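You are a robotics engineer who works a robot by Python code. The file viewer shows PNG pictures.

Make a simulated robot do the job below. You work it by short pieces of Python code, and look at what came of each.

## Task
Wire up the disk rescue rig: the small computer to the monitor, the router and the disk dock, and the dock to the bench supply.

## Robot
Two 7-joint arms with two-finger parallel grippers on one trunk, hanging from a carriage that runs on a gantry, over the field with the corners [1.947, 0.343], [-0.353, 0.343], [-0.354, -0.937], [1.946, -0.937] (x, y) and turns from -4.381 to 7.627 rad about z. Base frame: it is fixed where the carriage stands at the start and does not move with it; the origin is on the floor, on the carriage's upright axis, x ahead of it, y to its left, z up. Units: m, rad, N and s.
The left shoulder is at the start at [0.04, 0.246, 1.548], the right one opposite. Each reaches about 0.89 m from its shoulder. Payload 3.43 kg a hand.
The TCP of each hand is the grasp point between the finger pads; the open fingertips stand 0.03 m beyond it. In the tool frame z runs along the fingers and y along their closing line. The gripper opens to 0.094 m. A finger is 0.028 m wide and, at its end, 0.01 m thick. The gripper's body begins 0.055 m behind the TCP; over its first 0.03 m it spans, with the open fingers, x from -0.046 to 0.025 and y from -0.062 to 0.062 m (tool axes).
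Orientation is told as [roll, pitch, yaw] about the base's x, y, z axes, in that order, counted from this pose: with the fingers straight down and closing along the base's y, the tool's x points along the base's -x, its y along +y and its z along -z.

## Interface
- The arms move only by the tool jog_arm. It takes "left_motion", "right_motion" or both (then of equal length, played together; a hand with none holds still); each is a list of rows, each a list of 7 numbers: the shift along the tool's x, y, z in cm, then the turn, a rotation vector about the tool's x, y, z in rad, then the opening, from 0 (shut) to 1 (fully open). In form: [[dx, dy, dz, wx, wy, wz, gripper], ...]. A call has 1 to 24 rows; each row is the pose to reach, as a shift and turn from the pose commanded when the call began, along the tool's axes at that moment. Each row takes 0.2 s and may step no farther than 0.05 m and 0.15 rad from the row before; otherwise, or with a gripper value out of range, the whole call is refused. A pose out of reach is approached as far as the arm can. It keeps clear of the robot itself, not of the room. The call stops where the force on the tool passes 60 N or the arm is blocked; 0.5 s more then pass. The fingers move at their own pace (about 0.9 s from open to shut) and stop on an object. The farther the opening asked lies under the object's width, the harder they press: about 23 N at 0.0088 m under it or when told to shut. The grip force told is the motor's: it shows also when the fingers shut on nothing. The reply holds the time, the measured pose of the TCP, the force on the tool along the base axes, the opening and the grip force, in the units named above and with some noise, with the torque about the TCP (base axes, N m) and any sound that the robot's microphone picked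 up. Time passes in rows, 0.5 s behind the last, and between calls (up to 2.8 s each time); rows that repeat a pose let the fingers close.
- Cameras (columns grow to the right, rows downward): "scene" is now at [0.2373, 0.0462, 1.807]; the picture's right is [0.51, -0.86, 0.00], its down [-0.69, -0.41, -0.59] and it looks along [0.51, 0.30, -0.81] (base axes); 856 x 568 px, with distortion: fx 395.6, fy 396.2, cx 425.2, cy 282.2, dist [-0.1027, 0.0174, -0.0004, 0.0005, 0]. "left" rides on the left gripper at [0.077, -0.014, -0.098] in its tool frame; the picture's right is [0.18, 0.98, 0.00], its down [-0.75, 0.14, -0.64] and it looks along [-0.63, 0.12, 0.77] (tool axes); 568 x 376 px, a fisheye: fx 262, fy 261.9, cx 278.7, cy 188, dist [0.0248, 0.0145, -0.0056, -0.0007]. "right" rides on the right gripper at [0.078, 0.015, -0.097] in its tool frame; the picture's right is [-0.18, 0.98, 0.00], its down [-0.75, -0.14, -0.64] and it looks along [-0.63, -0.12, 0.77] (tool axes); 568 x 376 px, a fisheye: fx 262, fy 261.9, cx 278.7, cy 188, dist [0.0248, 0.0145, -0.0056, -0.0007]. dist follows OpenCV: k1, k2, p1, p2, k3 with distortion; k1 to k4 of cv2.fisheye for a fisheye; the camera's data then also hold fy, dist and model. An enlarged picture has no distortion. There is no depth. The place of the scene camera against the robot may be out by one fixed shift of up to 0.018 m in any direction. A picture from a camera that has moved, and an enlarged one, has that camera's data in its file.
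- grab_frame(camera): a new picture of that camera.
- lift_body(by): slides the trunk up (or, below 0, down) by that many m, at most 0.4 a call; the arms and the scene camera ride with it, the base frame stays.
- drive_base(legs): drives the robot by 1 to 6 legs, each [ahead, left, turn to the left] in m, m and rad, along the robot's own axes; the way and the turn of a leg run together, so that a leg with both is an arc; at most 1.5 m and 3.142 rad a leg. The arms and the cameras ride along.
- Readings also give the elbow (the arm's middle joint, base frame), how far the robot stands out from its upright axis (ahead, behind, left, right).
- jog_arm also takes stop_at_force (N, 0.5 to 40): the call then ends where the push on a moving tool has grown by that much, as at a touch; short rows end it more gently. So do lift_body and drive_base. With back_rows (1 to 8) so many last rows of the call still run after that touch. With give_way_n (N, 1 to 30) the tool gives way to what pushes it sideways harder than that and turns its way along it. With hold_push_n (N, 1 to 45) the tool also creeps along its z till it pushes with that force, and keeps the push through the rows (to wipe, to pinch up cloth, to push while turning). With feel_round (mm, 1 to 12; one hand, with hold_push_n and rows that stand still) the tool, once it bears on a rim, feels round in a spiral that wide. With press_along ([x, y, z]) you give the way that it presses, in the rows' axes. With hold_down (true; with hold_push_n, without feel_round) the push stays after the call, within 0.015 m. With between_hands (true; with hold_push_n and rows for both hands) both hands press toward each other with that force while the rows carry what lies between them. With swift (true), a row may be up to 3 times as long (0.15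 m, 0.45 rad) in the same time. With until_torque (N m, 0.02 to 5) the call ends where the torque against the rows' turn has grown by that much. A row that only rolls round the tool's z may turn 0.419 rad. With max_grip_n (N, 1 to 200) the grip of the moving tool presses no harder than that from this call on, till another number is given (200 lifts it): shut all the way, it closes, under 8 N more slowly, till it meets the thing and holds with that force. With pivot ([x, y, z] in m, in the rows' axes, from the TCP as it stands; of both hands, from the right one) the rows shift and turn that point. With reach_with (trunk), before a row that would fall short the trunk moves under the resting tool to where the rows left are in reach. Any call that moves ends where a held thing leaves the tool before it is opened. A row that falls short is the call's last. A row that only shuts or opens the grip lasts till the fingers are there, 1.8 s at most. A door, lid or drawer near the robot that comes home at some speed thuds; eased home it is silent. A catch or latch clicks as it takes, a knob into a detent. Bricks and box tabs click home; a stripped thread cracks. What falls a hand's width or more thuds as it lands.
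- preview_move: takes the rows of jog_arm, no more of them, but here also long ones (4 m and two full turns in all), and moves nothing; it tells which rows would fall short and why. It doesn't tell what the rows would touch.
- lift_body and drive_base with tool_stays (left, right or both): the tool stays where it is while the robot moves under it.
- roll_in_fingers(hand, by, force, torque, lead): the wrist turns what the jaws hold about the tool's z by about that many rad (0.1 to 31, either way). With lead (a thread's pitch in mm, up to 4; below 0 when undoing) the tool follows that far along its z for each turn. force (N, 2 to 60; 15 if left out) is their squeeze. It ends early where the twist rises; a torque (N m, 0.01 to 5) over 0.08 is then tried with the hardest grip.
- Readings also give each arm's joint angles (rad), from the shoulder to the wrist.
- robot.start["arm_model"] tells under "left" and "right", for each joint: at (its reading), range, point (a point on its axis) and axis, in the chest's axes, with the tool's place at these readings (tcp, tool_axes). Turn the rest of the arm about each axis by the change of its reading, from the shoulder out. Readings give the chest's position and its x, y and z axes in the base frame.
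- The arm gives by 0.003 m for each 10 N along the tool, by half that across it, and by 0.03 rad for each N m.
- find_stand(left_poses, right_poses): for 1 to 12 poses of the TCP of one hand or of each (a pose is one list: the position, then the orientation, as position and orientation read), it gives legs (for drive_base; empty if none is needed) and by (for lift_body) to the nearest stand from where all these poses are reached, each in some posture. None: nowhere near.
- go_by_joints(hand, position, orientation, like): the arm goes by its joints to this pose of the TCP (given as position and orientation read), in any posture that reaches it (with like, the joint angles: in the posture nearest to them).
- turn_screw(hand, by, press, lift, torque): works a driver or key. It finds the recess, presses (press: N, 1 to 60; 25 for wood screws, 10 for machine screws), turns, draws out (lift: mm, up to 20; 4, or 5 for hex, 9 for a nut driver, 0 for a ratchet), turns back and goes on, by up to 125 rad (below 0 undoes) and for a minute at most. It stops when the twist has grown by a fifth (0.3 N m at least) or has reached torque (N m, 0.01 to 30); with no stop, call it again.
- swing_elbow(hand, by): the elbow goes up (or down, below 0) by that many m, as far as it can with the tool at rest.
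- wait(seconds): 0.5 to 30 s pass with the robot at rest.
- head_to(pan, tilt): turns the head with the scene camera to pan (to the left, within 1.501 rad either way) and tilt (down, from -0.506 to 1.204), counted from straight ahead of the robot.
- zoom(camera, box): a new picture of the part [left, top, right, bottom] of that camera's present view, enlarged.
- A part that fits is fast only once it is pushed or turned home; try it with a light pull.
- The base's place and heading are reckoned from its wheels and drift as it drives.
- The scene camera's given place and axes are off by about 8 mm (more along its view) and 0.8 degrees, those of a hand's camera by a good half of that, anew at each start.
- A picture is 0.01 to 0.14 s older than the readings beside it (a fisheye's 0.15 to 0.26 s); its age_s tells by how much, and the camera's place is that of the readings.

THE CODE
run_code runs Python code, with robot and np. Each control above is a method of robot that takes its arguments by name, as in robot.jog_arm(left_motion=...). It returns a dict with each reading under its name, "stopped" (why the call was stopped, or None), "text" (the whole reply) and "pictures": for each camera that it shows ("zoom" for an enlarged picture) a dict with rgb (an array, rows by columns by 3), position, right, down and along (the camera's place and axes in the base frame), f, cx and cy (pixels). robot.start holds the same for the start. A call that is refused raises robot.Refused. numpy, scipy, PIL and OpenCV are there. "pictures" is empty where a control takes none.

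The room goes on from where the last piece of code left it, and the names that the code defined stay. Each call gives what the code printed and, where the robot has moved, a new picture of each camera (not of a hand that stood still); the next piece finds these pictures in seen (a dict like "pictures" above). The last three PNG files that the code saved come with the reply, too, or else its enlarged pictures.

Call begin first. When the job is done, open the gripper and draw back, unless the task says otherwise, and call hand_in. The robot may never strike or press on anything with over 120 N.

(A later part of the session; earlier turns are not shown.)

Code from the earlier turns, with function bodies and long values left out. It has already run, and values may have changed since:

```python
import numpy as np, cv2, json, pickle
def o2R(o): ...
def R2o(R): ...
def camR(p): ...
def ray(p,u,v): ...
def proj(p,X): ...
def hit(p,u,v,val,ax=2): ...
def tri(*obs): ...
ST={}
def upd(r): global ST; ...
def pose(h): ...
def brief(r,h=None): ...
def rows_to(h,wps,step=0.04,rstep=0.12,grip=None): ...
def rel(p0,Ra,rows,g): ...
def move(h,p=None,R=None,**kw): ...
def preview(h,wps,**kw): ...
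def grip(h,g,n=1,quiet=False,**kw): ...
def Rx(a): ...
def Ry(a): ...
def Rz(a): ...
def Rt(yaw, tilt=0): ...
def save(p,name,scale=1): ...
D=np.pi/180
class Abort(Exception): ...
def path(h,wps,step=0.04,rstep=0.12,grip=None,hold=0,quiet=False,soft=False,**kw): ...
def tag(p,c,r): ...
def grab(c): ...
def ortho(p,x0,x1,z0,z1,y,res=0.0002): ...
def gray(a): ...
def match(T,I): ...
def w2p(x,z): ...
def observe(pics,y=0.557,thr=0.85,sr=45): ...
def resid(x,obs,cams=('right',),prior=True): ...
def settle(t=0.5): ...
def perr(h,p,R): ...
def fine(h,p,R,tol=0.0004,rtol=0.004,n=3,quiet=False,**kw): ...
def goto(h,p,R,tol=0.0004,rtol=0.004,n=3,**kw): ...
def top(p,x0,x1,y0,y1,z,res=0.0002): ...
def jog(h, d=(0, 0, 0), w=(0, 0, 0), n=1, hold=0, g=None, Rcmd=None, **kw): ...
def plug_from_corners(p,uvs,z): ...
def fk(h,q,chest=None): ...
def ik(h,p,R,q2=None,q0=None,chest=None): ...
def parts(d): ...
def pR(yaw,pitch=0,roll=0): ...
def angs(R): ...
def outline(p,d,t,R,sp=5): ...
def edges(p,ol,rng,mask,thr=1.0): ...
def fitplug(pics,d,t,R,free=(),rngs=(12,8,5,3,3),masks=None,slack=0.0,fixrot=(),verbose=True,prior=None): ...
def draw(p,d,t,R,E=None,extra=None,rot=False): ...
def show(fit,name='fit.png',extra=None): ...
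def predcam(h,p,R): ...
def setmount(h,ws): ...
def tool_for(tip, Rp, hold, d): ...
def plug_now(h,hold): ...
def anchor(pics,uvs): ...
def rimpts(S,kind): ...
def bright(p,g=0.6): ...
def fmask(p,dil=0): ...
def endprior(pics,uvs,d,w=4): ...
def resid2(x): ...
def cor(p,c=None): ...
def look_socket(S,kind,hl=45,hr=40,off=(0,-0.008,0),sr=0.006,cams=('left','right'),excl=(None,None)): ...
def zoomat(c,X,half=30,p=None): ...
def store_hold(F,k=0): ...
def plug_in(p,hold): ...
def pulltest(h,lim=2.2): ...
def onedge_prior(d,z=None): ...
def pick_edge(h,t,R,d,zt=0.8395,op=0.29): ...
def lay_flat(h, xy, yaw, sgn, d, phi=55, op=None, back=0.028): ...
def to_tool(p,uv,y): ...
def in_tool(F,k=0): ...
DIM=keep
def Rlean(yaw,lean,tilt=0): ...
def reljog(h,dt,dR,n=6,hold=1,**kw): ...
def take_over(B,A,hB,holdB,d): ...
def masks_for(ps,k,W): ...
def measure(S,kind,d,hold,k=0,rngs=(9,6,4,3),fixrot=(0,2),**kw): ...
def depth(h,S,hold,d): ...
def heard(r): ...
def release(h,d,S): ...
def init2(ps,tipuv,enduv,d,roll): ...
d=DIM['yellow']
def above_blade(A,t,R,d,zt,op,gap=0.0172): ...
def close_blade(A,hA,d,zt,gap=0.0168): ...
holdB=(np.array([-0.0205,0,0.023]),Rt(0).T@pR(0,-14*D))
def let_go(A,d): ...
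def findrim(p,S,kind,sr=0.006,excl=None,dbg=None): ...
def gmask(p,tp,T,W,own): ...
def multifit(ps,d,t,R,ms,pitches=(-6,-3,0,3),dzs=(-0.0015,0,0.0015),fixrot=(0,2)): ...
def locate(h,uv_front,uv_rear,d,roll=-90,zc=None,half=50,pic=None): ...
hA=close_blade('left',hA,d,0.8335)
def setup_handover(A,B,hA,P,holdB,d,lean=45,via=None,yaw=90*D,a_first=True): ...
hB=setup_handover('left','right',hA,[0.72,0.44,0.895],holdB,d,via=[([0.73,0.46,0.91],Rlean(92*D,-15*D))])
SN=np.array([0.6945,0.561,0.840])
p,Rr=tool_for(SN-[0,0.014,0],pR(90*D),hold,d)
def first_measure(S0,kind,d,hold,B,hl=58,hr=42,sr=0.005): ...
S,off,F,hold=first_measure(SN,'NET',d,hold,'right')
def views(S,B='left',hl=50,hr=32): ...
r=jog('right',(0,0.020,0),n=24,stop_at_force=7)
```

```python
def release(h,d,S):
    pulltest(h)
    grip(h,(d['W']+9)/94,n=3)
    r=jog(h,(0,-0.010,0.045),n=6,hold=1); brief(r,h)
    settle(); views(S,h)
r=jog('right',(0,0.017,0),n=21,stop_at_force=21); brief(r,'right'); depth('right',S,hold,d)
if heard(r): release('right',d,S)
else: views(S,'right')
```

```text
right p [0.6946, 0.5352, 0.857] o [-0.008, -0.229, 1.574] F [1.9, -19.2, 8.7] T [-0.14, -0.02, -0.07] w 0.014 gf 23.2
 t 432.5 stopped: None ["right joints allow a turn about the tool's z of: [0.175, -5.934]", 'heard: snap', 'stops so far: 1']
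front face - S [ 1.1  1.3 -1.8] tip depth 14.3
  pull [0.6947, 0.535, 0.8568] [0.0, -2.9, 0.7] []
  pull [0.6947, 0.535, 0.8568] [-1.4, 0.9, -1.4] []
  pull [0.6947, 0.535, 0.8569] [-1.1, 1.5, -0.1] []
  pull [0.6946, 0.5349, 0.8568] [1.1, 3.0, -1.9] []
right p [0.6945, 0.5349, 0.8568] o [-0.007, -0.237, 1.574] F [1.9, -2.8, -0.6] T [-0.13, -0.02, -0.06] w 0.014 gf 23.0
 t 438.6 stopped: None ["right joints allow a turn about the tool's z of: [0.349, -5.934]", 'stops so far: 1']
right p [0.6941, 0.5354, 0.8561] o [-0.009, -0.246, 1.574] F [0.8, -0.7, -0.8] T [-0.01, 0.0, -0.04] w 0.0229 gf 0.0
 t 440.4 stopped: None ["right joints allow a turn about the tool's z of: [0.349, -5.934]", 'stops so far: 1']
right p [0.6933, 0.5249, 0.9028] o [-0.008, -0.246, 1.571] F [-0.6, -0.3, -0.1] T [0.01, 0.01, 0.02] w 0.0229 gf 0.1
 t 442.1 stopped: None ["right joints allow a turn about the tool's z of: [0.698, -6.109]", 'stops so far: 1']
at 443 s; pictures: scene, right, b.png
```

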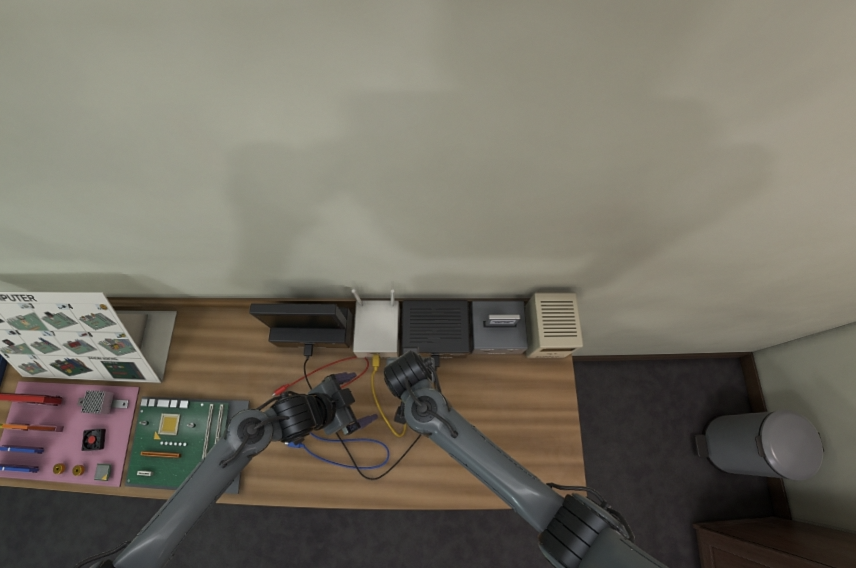

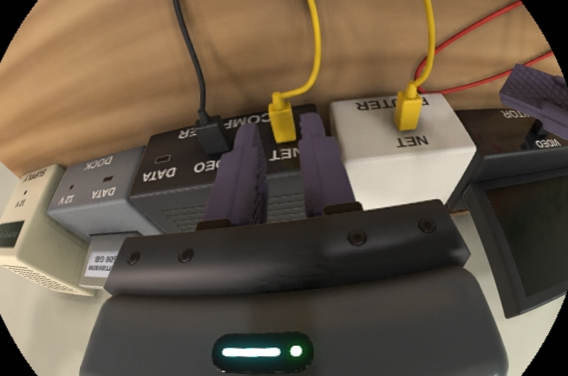

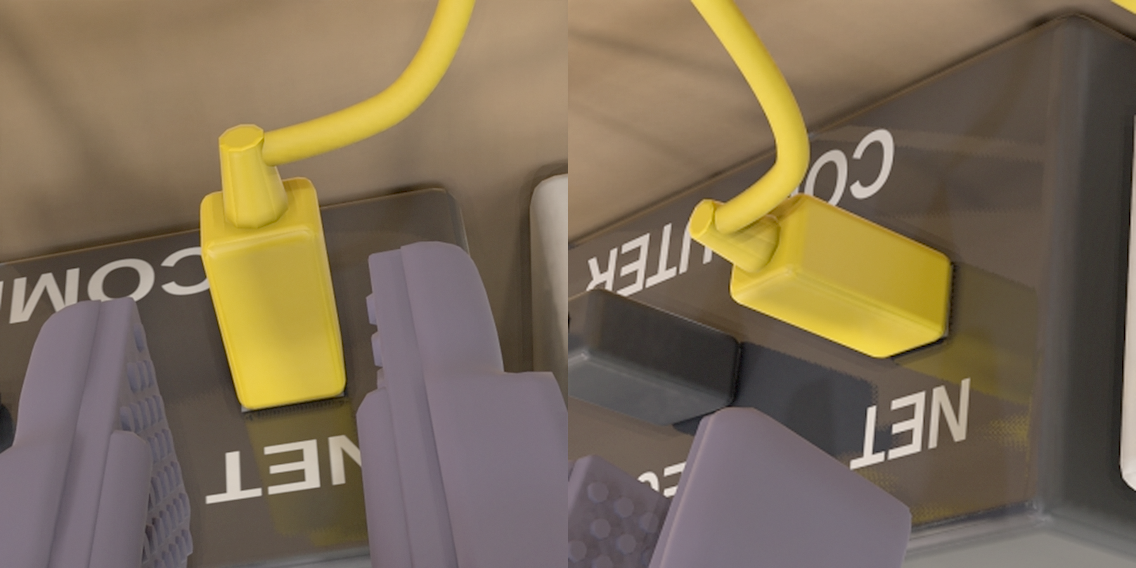

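```python
path('right',[([0.70,0.49,0.95],None),([0.80,0.42,0.97],Rt(110*D,10*D))],grip=1.0)
path('left',[([0.52,0.42,0.94],Rt(60*D,15*D)),([0.53,0.37,0.91],Rt(90*D,10*D))]); settle()
z1=zoomat('left',[0.53,0.365,0.803],half=45); z2=zoomat('left',[0.57,0.315,0.803],half=45); save(np.hstack([bright(z1,0.8),bright(z2,0.8)]),'b.png')
```

```text
right p [0.8005, 0.4219, 0.9699] o [0.008, -0.174, 1.918] F [-0.3, -0.3, 0.0] T [-0.03, -0.03, 0.01] w 0.0937 gf 0.0
 t 444.2 stopped: None ["right joints allow a turn about the tool's z of: [2.094, -5.76]", 'stops so far: 1']
left p [0.5306, 0.3692, 0.9081] o [-0.002, -0.175, 1.577] F [-0.1, -0.5, 0.1] T [0.02, 0.01, -0.02] w 0.0936 gf 0.1
 t 446.8 stopped: None ["left joints allow a turn about the tool's z of: [5.76, -1.571]", 'stops so far: 1']
at 447 s; pictures: scene, right, left, b.png
```

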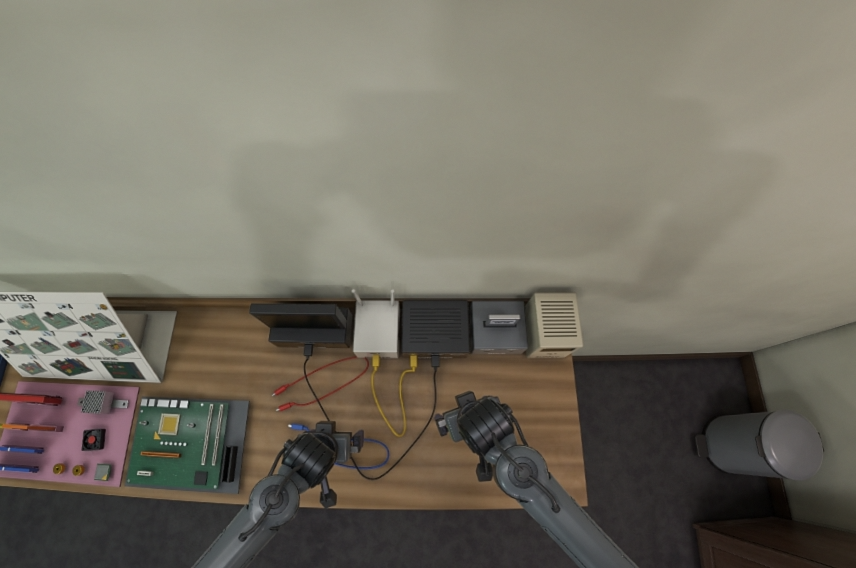

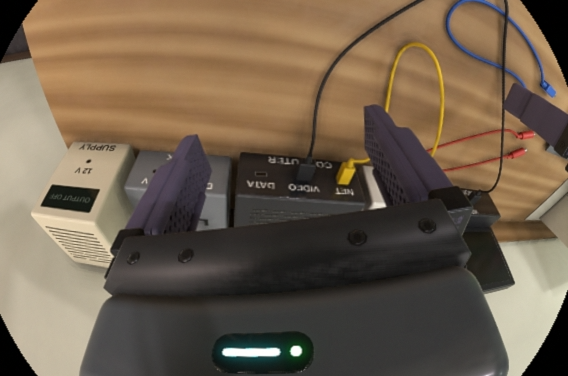

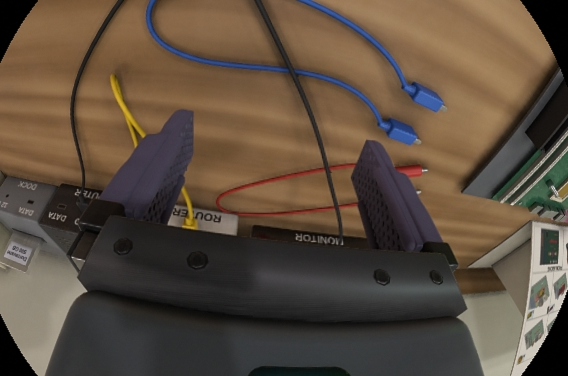

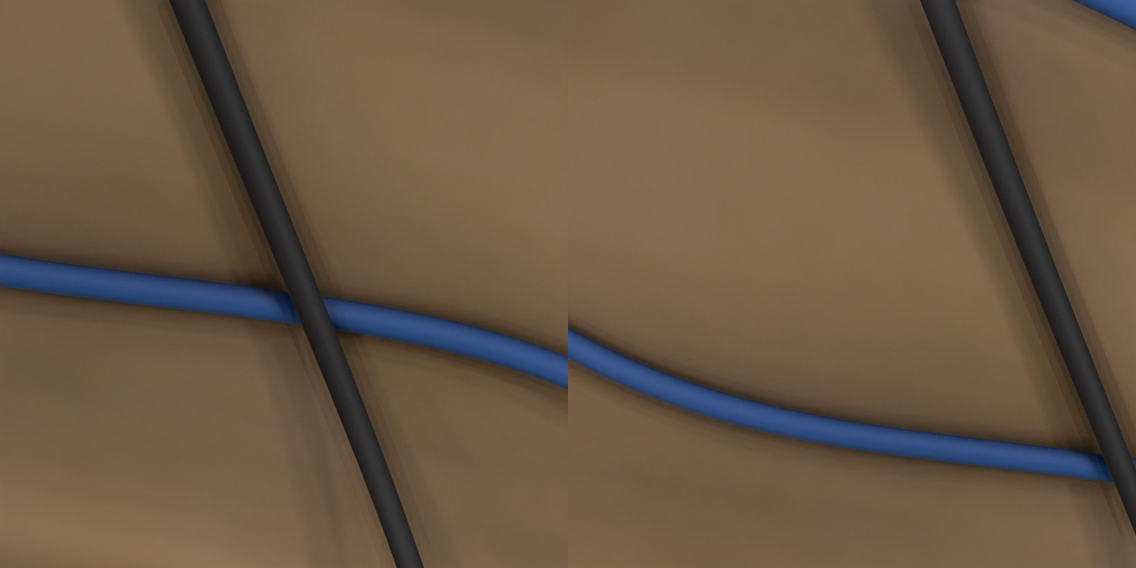

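```python
Bc=np.array([0.41,0.368,0.808])
za1=cor(zoomat('left',Bc,half=48))
path('left',[([0.42,0.36,0.91],Rt(140*D,0)),([0.395,0.37,0.895],Rt(172*D,0))]); settle()
za2=cor(zoomat('left',Bc,half=68)); save(np.hstack([bright(za1,0.8),bright(za2,0.8)]),'b.png')
```

```text
left p [0.3944, 0.371, 0.8968] o [0.005, 0.0, 2.996] F [1.3, 0.2, -0.1] T [-0.02, 0.03, -0.02] w 0.0936 gf 0.1
 t 450.3 stopped: None ["left joints allow a turn about the tool's z of: [6.283, -0.175]", 'stops so far: 1']
at 451 s; pictures: scene, left, b.png
```

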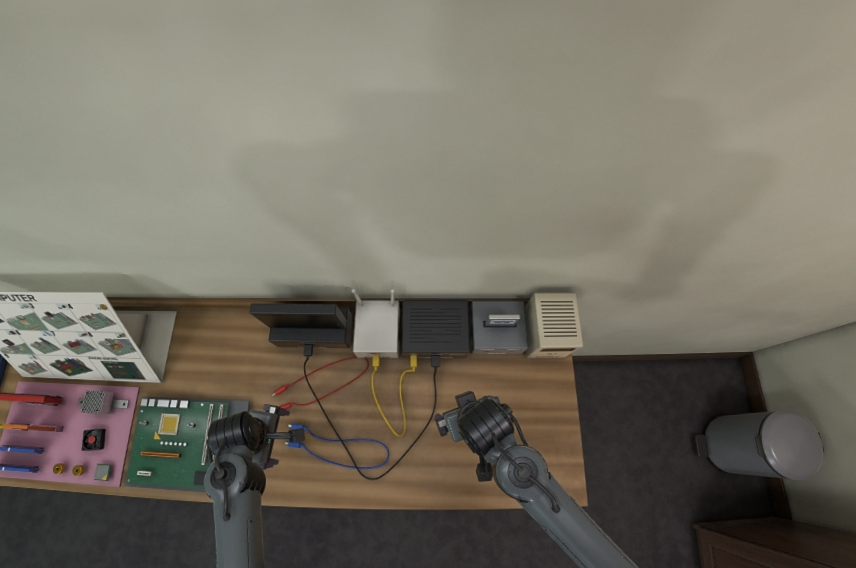

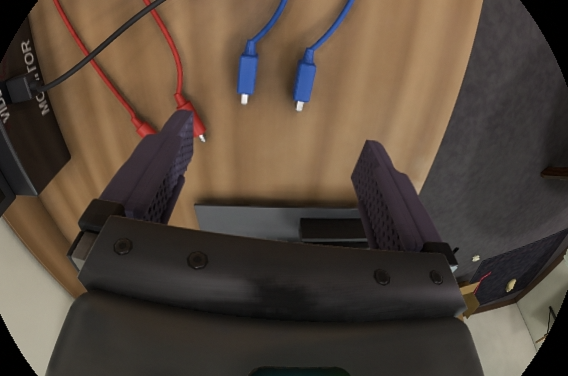

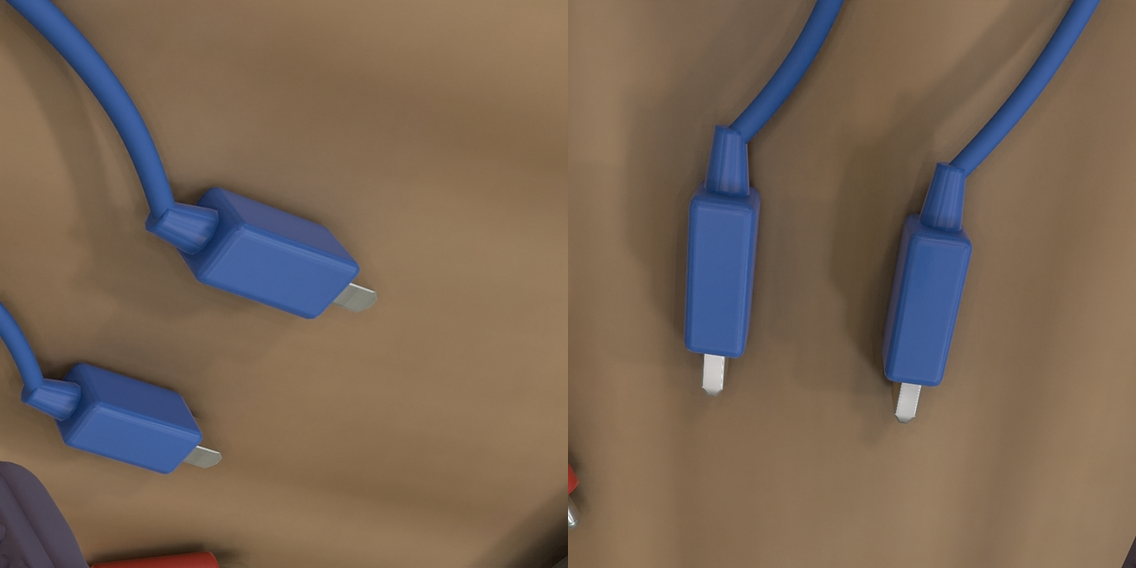

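```python
db=dict(L=27.3,W=17,T=11.6,r=1.3,bw=12,bt=4.5,bl=10,ch=1.5,rl=10,r0=4.0,r1=2.6)
free=('L','W','T','bl','rl','r0','r1')
c1,y1=init2([za1,za2],[(338,293),(910-568,384)],[(155,216),(950-568,167)],db,0)
Fa=fitplug([za1,za2],db,[c1[0],c1[1],0.8085],pR(172*D,0,-90*D),rngs=(18,12,8,5,3,3),slack=0.0005,free=free); show(Fa,'f1.png')
c2,y2=init2([za1,za2],[(188,455),(714-568,355)],[(30,392),(730-568,129)],db,0)
Fb=fitplug([za1,za2],db,[c2[0],c2[1],0.8085],pR(172*D,0,-90*D),rngs=(18,12,8,5,3,3),slack=0.0005,free=free); show(Fb,'f2.png')
```

```text
[0.4006 0.3555 0.8149] [0.0006, 0.0006] [0.4379 0.3514 0.8079] [0.0006, 0.0006]
fit t [0.4014 0.3553 0.8088] yaw/pitch/roll [173.5   0.8 -90.4] n [99, 116] med|e| 0.03 {'L': np.float64(26.91), 'W': np.float64(16.72), 'T': np.float64(11.57), 'bl': np.float64(8.99), 'rl': np.float64(10.03), 'r0': np.float64(4.09), 'r1': np.float64(2.71)} [[-0.4, -0.3, 0.1], [0.4, 0.3, -0.1]]
[0.4053 0.3946 0.8157] [0.0007, 0.0007] [0.4423 0.3907 0.8088] [0.0006, 0.0006]
fit t [0.4057 0.3949 0.8085] yaw/pitch/roll [173.3   0.8 -93.7] n [86, 119] med|e| 0.30 {'L': np.float64(26.87), 'W': np.float64(16.14), 'T': np.float64(12.31), 'bl': np.float64(9.07), 'rl': np.float64(10.1), 'r0': np.float64(4.03), 'r1': np.float64(2.83)} [[-0.4, -0.3, 0.1], [0.4, 0.3, -0.1]]
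at 451 s; pictures: f1.png, f2.png
```

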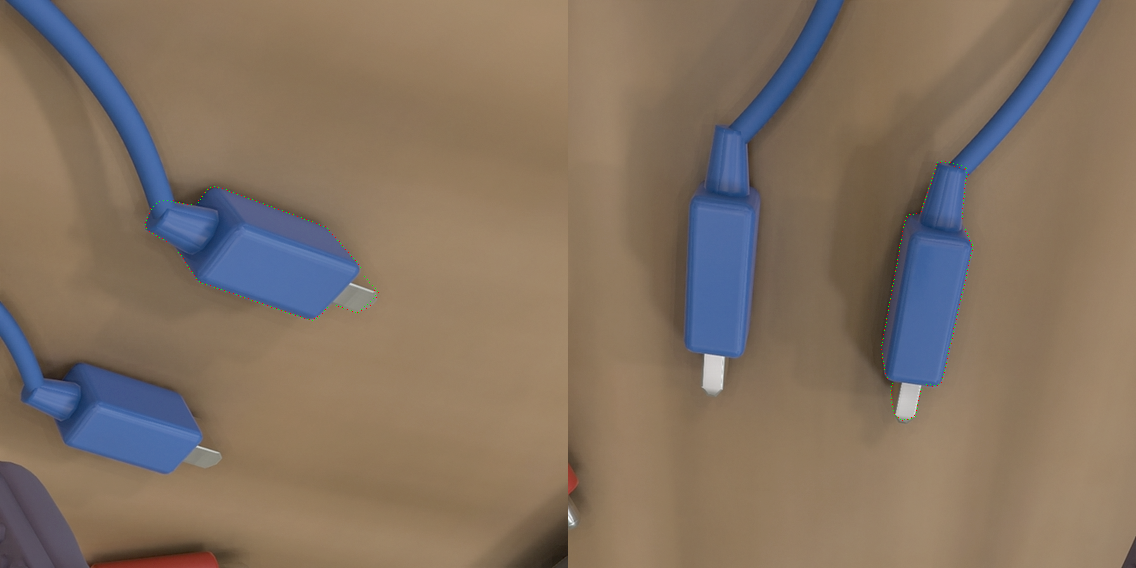

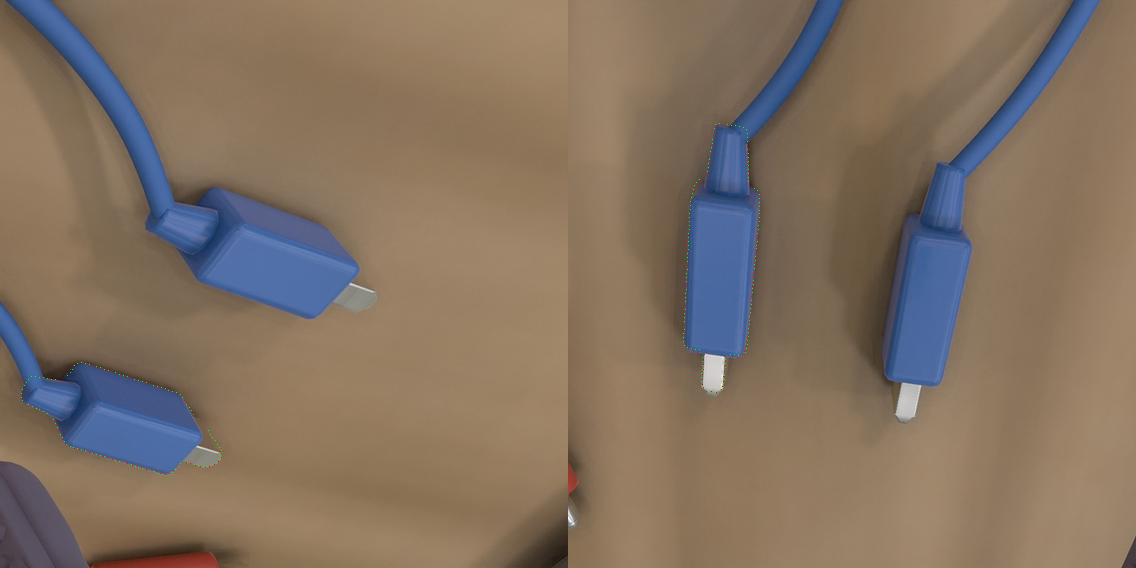

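```python
DIM['blue']=dict(L=27.1,W=17,T=11.6,r=1.3,bw=12,bt=4.5,bl=9.2,ch=1.5,rl=10,r0=4.05,r1=2.7); d=DIM['blue']
pick_edge('left',Fb[0],pR(173.3*D),d,zt=0.835,op=0.26)
preview('left',[([0.32,0.40,0.92],Rt(173*D)),([0.28,0.41,1.02],Rt(173*D))])
r=path('left',[([0.32,0.40,0.92],Rt(173*D)),([0.28,0.41,1.02],Rt(173*D))],step=0.012,stop_at_force=3)
```

```text
left p [0.4187, 0.3924, 0.8649] o [-0.003, 0.0, 3.02] F [0.3, -0.4, -0.2] T [-0.01, 0.0, 0.0] w 0.0241 gf 0.0
 t 453.6 stopped: None ['stops so far: 1']
left p [0.4201, 0.3926, 0.8342] o [-0.002, 0.0, 3.022] F [-1.0, 0.0, 0.1] T [0.0, 0.01, 0.03] w 0.0241 gf 0.1
 t 455.9 stopped: None ['stops so far: 1']
left p [0.4202, 0.3925, 0.8341] o [-0.002, 0.0, 3.022] F [-0.8, -0.4, -0.4] T [-0.02, 0.02, 0.02] w 0.0109 gf 23.4
 t 457.1 stopped: None ["left joints allow a turn about the tool's z of: [6.283, -0.349]", 'stops so far: 1']
left p [0.4207, 0.393, 0.882] o [-0.002, 0.0, 3.022] F [0.0, -0.2, 0.3] T [0.0, -0.03, -0.01] w 0.0109 gf 23.1
 t 458.3 stopped: None ["left joints allow a turn about the tool's z of: [6.283, -0.349]", 'stops so far: 1']
every row is in reach
left p [0.2816, 0.4113, 1.0202] o [-0.002, 0.0, 3.022] F [-0.4, -0.5, 0.0] T [0.01, 0.0, -0.01] w 0.0109 gf 23.2
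 t 467.3 stopped: None ["left joints allow a turn about the tool's z of: [0.349, -3.142]", 'stops so far: 1']
at 467 s; pictures: scene, left
```

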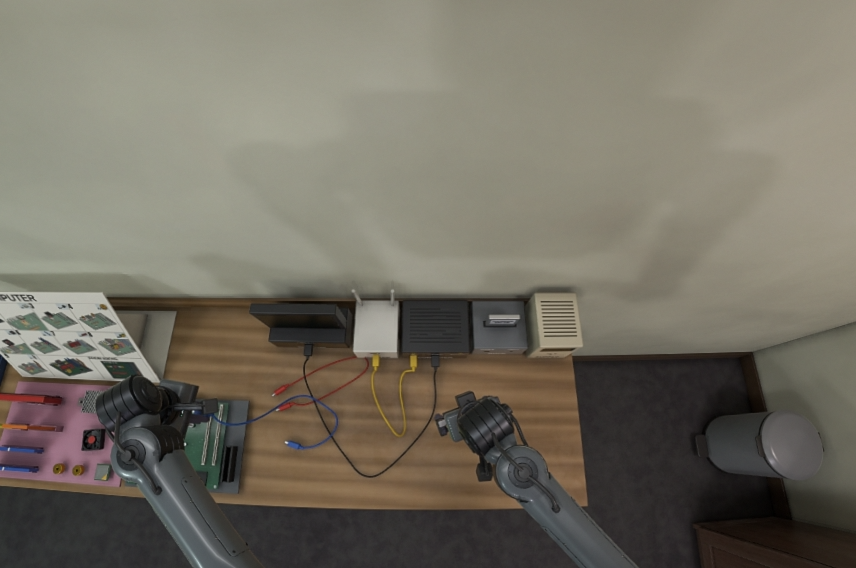

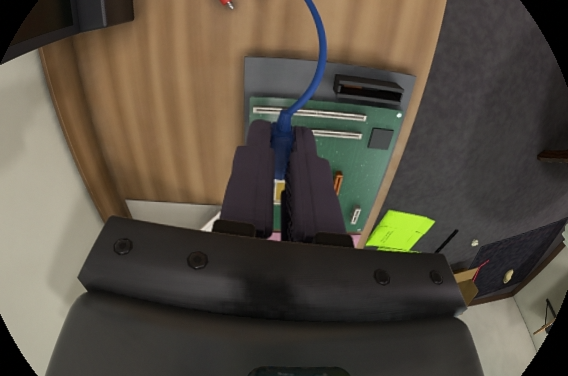

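```python
z=robot.zoom(camera='scene',box=[260,370,380,470])
```

```text
at 467 s; pictures: 748_zoom.png
```

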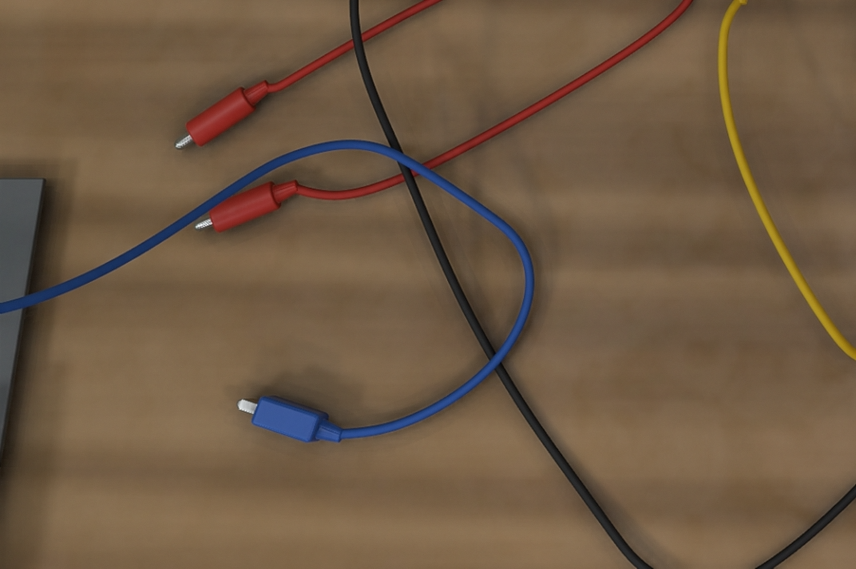

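```python
move('right',[0.99,0.41,0.97],Rt(110*D,10*D))
r=path('left',[([0.50,0.37,0.97],Rt(140*D)),([0.70,0.38,0.92],Rt(100*D))],step=0.025,rstep=0.1)
r=path('left',[([0.79,0.41,0.87],Rt(85*D))],step=0.01,stop_at_force=3)
z=robot.zoom(camera='scene',box=[260,340,500,500])
```

```text
right p [0.9894, 0.4104, 0.9696] o [0.002, -0.172, 1.918] F [-1.0, 0.6, -0.4] T [-0.01, -0.01, 0.02] w 0.0937 gf 0.2
 t 468.9 stopped: None ["right joints allow a turn about the tool's z of: [0.698, -4.538]", 'stops so far: 1']
left p [0.7, 0.3801, 0.92] o [0.008, 0.001, 1.747] F [-0.8, -0.2, 0.4] T [-0.03, 0.0, 0.0] w 0.0109 gf 22.9
 t 473.6 stopped: None ["left joints allow a turn about the tool's z of: [6.283, -2.269]", 'stops so far: 1']
left p [0.7902, 0.4099, 0.8711] o [-0.002, 0.004, 1.484] F [0.2, -0.1, -0.6] T [0.0, 0.01, 0.01] w 0.0109 gf 23.2
 t 478.4 stopped: None ["left joints allow a turn about the tool's z of: [6.109, -0.873]", 'stops so far: 1']
at 478 s; pictures: scene, right, left, 752_zoom.png
```

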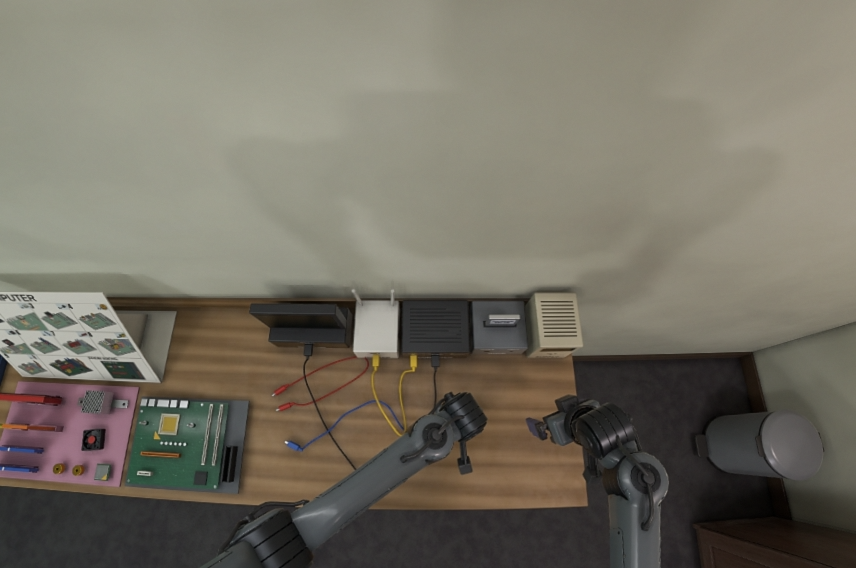

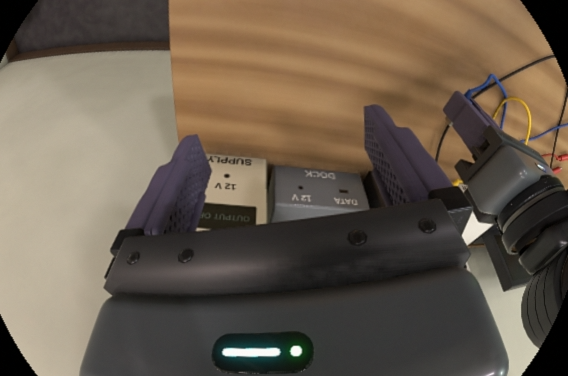

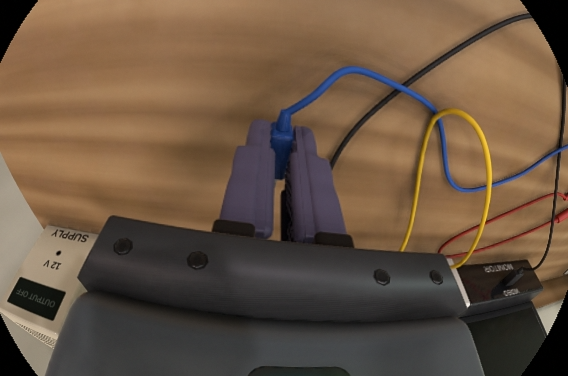

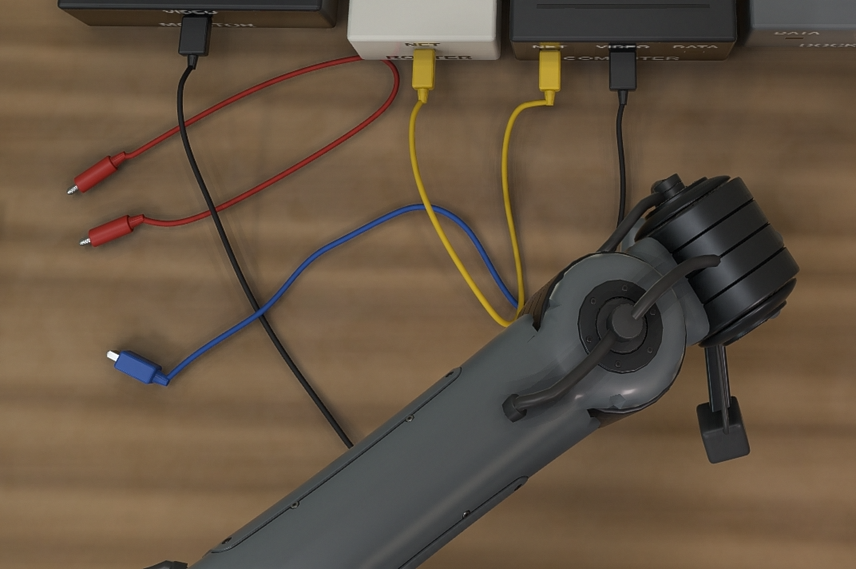

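```python
def set_down(h,d,z=0.842,op=None):
    p0,R0_=pose(h); move(h,[p0[0],p0[1],z],R0_,step=0.01,quiet=True,hold=1)
    r=jog(h,(0,0,-0.018),n=15,stop_at_force=2.5); brief(r,h)
    if not r['stopped']: raise Abort('no touch')
    grip(h,op or (d['T']+13)/94,n=3)
    r=jog(h,(0,0,0.06),n=5,hold=1); brief(r,h)
move('left',[0.81,0.41,0.865],Rt(80*D),step=0.01)
set_down('left',d)
z=zoomat('left',[0.81,0.41,0.808],half=60)
r=path('left',[([0.74,0.36,0.93],Rt(100*D)),([0.50,0.35,0.93],Rt(140*D)),([0.405,0.36,0.89],Rt(155*D))],grip=0.6); settle()
```

```text
left p [0.8088, 0.4083, 0.8651] o [0.002, -0.003, 1.397] F [-0.3, -0.6, -0.2] T [-0.03, 0.0, -0.02] w 0.0109 gf 22.9
 t 479.5 stopped: None ["left joints allow a turn about the tool's z of: [5.236, -0.524]", 'stops so far: 1']
left p [0.8074, 0.4095, 0.8337] o [0.002, -0.005, 1.397] F [0.9, 0.3, 0.5] T [-0.01, -0.03, -0.01] w 0.0109 gf 23.2
 t 483.5 stopped: stopped in row 7 (left hand): the force on the tool changed by as much as was asked; the commanded pose now lies on the row's line, as far along as the tool got ["left joints allow a turn about the tool's z of: [1.92, -1.92]", 'stops so far: 1', "stopped in row 7 (left hand): the force on the tool changed by as much as was asked; the commanded pose now lies on the row's line, as far along as the tool got"]
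left p [0.8074, 0.4095, 0.8336] o [0.002, -0.005, 1.397] F [0.5, -0.5, 0.2] T [-0.02, 0.0, -0.02] w 0.025 gf 0.0
 t 484.7 stopped: None ["left joints allow a turn about the tool's z of: [1.92, -1.92]", 'stops so far: 1']
left p [0.8089, 0.4095, 0.895] o [0.002, -0.005, 1.397] F [-0.6, -0.4, -0.5] T [0.02, -0.01, 0.02] w 0.025 gf 0.1
 t 486.2 stopped: None ["left joints allow a turn about the tool's z of: [6.109, -2.618]", 'stops so far: 1']
left p [0.4019, 0.3608, 0.8913] o [-0.001, 0.004, 2.699] F [0.3, 0.5, 0.4] T [0.0, -0.01, -0.01] w 0.0561 gf 0.1
 t 489.3 stopped: None ["left joints allow a turn about the tool's z of: [6.283, -2.269]", 'stops so far: 1']
at 490 s; pictures: scene, left, 760_zoom.png
```

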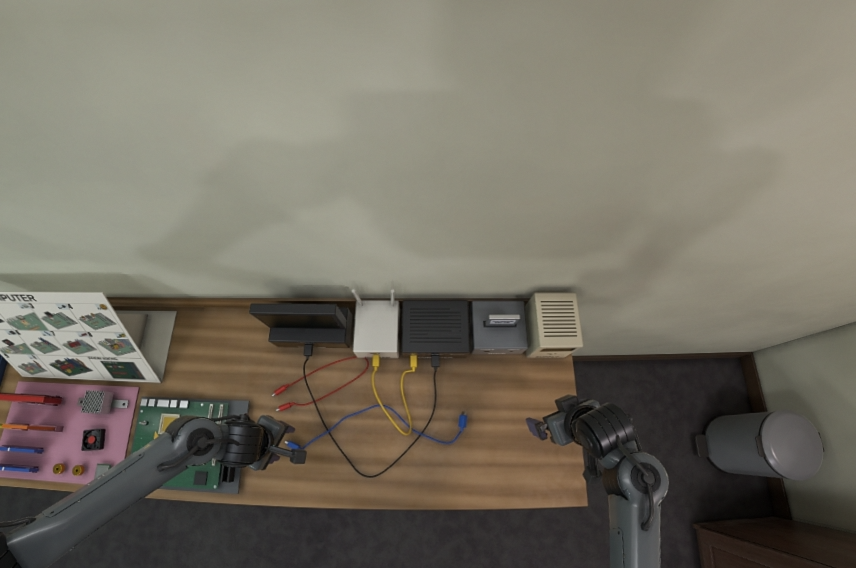

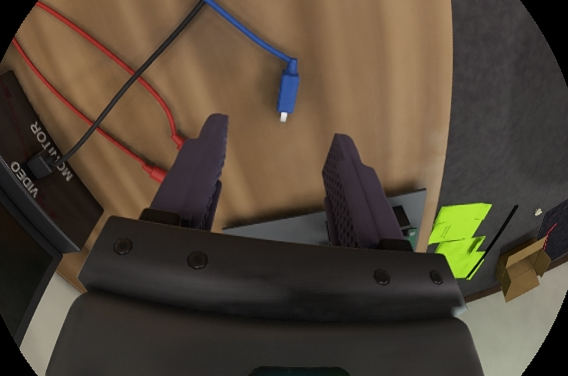

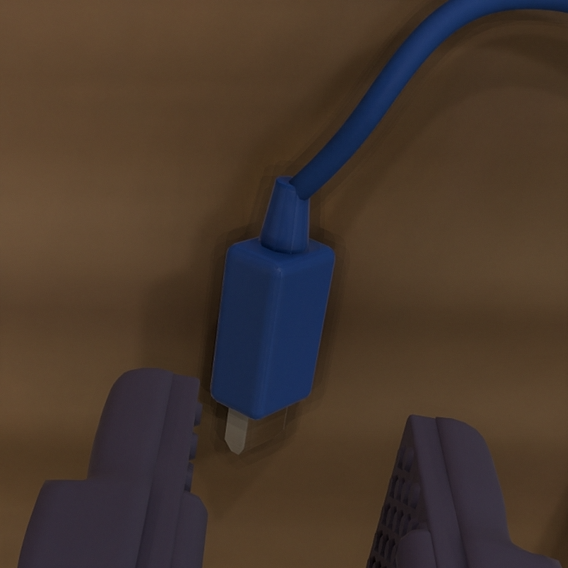

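```python
print(ST['left_joint angles'],ST['left_elbow'])
Fa=locate('left',(285,112),(290,76),d)
hA=above_blade('left',Fa[0],Fa[1],d,0.8345,0.23)
```

```text
[-0.056, 0.939, -0.888, 1.71, -0.684, -0.74, 2.763] [0.2107, 0.1948, 1.3233]
fit t [0.4007 0.3565 0.8086] yaw/pitch/roll [156.   -0.  -89.9] n [161] med|e| 0.39 {} 
left p [0.3864, 0.3648, 0.8601] o [0.002, 0.002, 2.722] F [0.3, 0.0, 0.1] T [-0.03, -0.05, -0.02] w 0.022 gf 0.0
 t 491.9 stopped: None ['stops so far: 1']
left p [0.3856, 0.363, 0.8371] o [-0.008, -0.003, 2.73] F [-0.7, 0.0, -0.6] T [0.02, -0.01, 0.04] w 0.022 gf 0.0
 t 494.5 stopped: None ['stops so far: 1']
fit t [0.4003 0.3563 0.809 ] yaw/pitch/roll [156.2   0.  -89.9] n [183] med|e| 0.43 {} 
in tool [0.0169 0.0006 0.0273] [ -0.4908  -0.0941 -89.4294]
at 495 s; pictures: scene, left, fit.png
```

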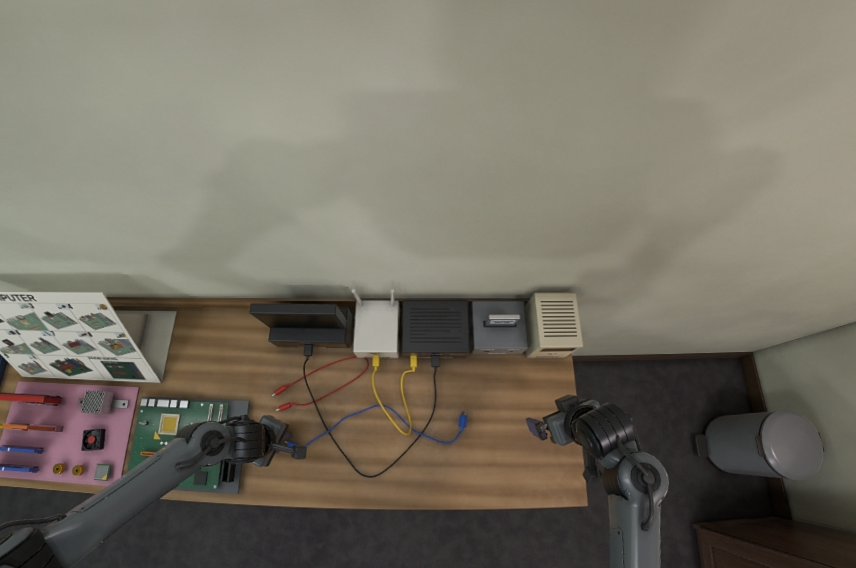

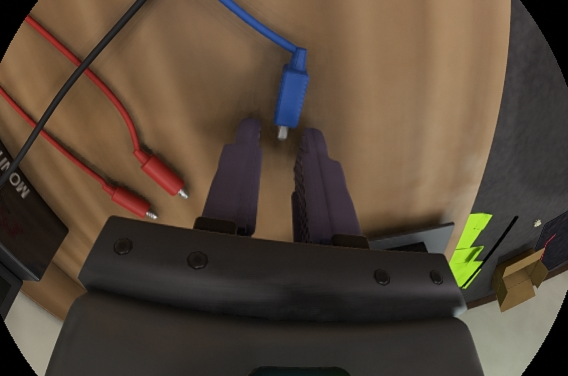

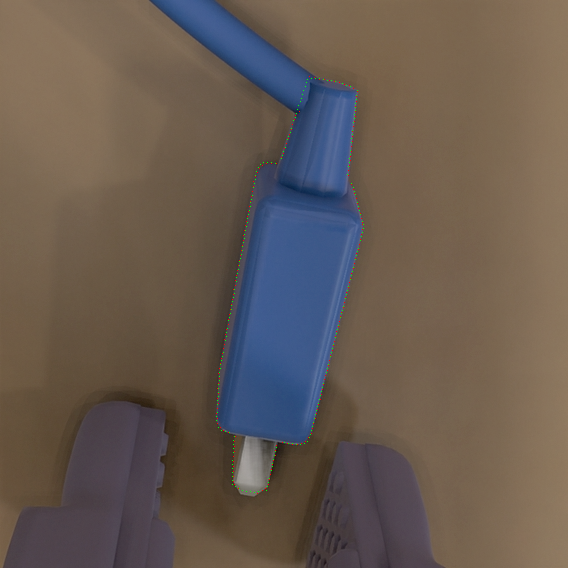

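```python
hA=close_blade('left',hA,d,0.8345)
r=path('left',[([0.45,0.33,0.93],Rt(140*D)),([0.62,0.32,0.93],Rt(115*D)),([0.73,0.42,0.92],Rt(92*D))],step=0.012,stop_at_force=3)
print(ST['left_joint angles'])
z=robot.zoom(camera='scene',box=[300,340,540,500])
```

```text
left p [0.3848, 0.3626, 0.8335] o [-0.008, -0.003, 2.73] F [0.0, 0.2, -0.3] T [-0.02, -0.01, -0.02] w 0.022 gf 0.0
 t 495.5 stopped: None ["left joints allow a turn about the tool's z of: [6.283, -2.269]", 'stops so far: 1']
left p [0.3849, 0.3626, 0.8334] o [-0.008, -0.003, 2.73] F [-1.2, -0.7, 0.1] T [-0.01, -0.03, 0.01] w 0.0033 gf 22.7
 t 496.5 stopped: None ["left joints allow a turn about the tool's z of: [6.283, -2.269]", 'stops so far: 1']
left p [0.3864, 0.3624, 0.8834] o [-0.008, -0.003, 2.73] F [0.7, 0.0, -0.5] T [0.03, 0.02, -0.04] w 0.0033 gf 23.5
 t 498.1 stopped: None ["left joints allow a turn about the tool's z of: [6.283, -2.269]", 'stops so far: 1']
left p [0.7284, 0.4209, 0.9177] o [0.005, 0.002, 1.609] F [-0.4, -0.6, -0.5] T [0.01, -0.02, 0.01] w 0.0033 gf 23.1
 t 515.4 stopped: None ["left joints allow a turn about the tool's z of: [6.283, -2.967]", 'stops so far: 1']
[0.342, 0.166, -1.157, 1.353, -1.068, -1.136, 2.187]
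at 515 s; pictures: scene, left, 783_zoom.png
```

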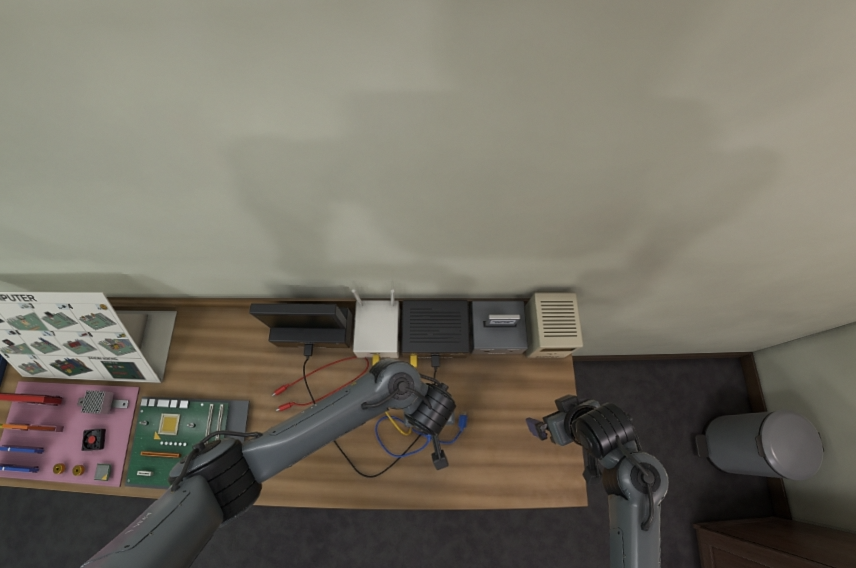

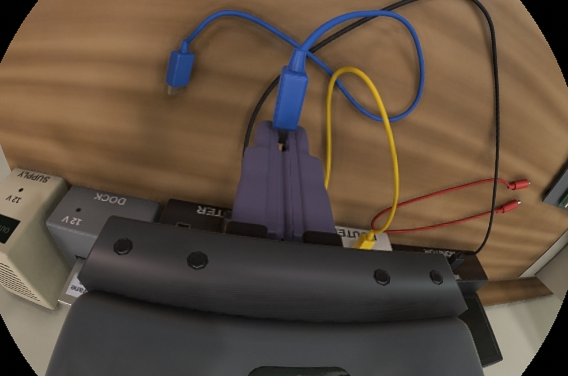

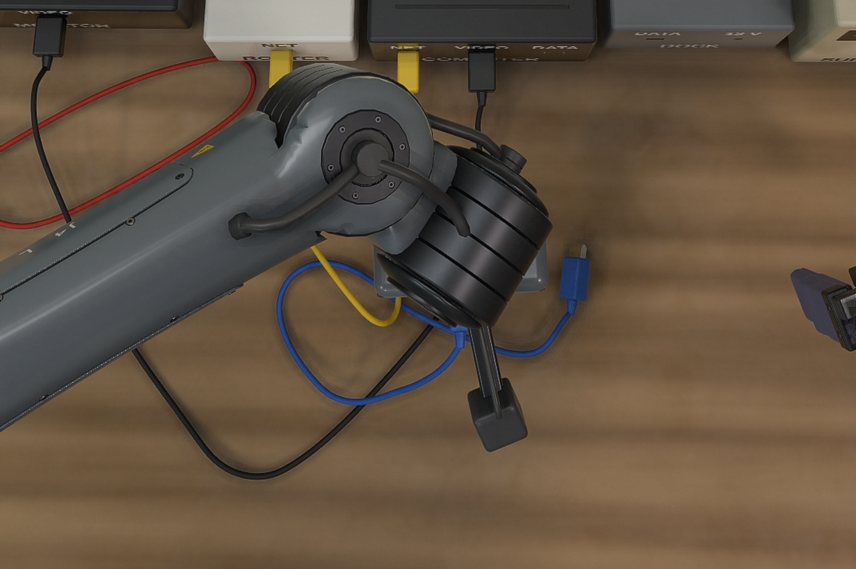

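```python
hB=setup_handover('left','right',hA,[0.75,0.44,0.895],holdB,d)
```

```text
left p [0.735, 0.4551, 0.9134] o [-0.791, -0.005, 1.567] F [0.1, 0.0, 0.6] T [0.03, 0.0, 0.0] w 0.0033 gf 23.2
 t 518.0 stopped: None ["left joints allow a turn about the tool's z of: [5.585, -2.094]", 'stops so far: 1']
right p [0.8398, 0.3887, 0.9839] o [0.799, -0.173, 1.4] F [0.3, -0.2, -0.3] T [0.01, 0.0, -0.02] w 0.0322 gf 0.1
 t 521.5 stopped: None ["right joints allow a turn about the tool's z of: [1.92, -4.712]", 'stops so far: 1']
right p [0.784, 0.4028, 0.9248] o [0.8, -0.176, 1.391] F [0.4, -0.4, 0.6] T [0.02, 0.0, 0.03] w 0.0322 gf 0.0
 t 523.3 stopped: None ["right joints allow a turn about the tool's z of: [1.396, -5.236]", 'stops so far: 1']
fit t [0.7506 0.4396 0.8967] yaw/pitch/roll [89.7  0.3 44.7] n [121, 160] med|e| 0.11 {} [[0.4, -0.1, 0.2], [-0.4, 0.1, -0.2]]
in B [-0.025   0.0039  0.0514] [  0.1441 -13.9637  -0.3236]
in A [0.0167 0.0001 0.0239] [-0.1027 -0.0027 89.835 ]
at 524 s; pictures: scene, right, left, fit.png
```

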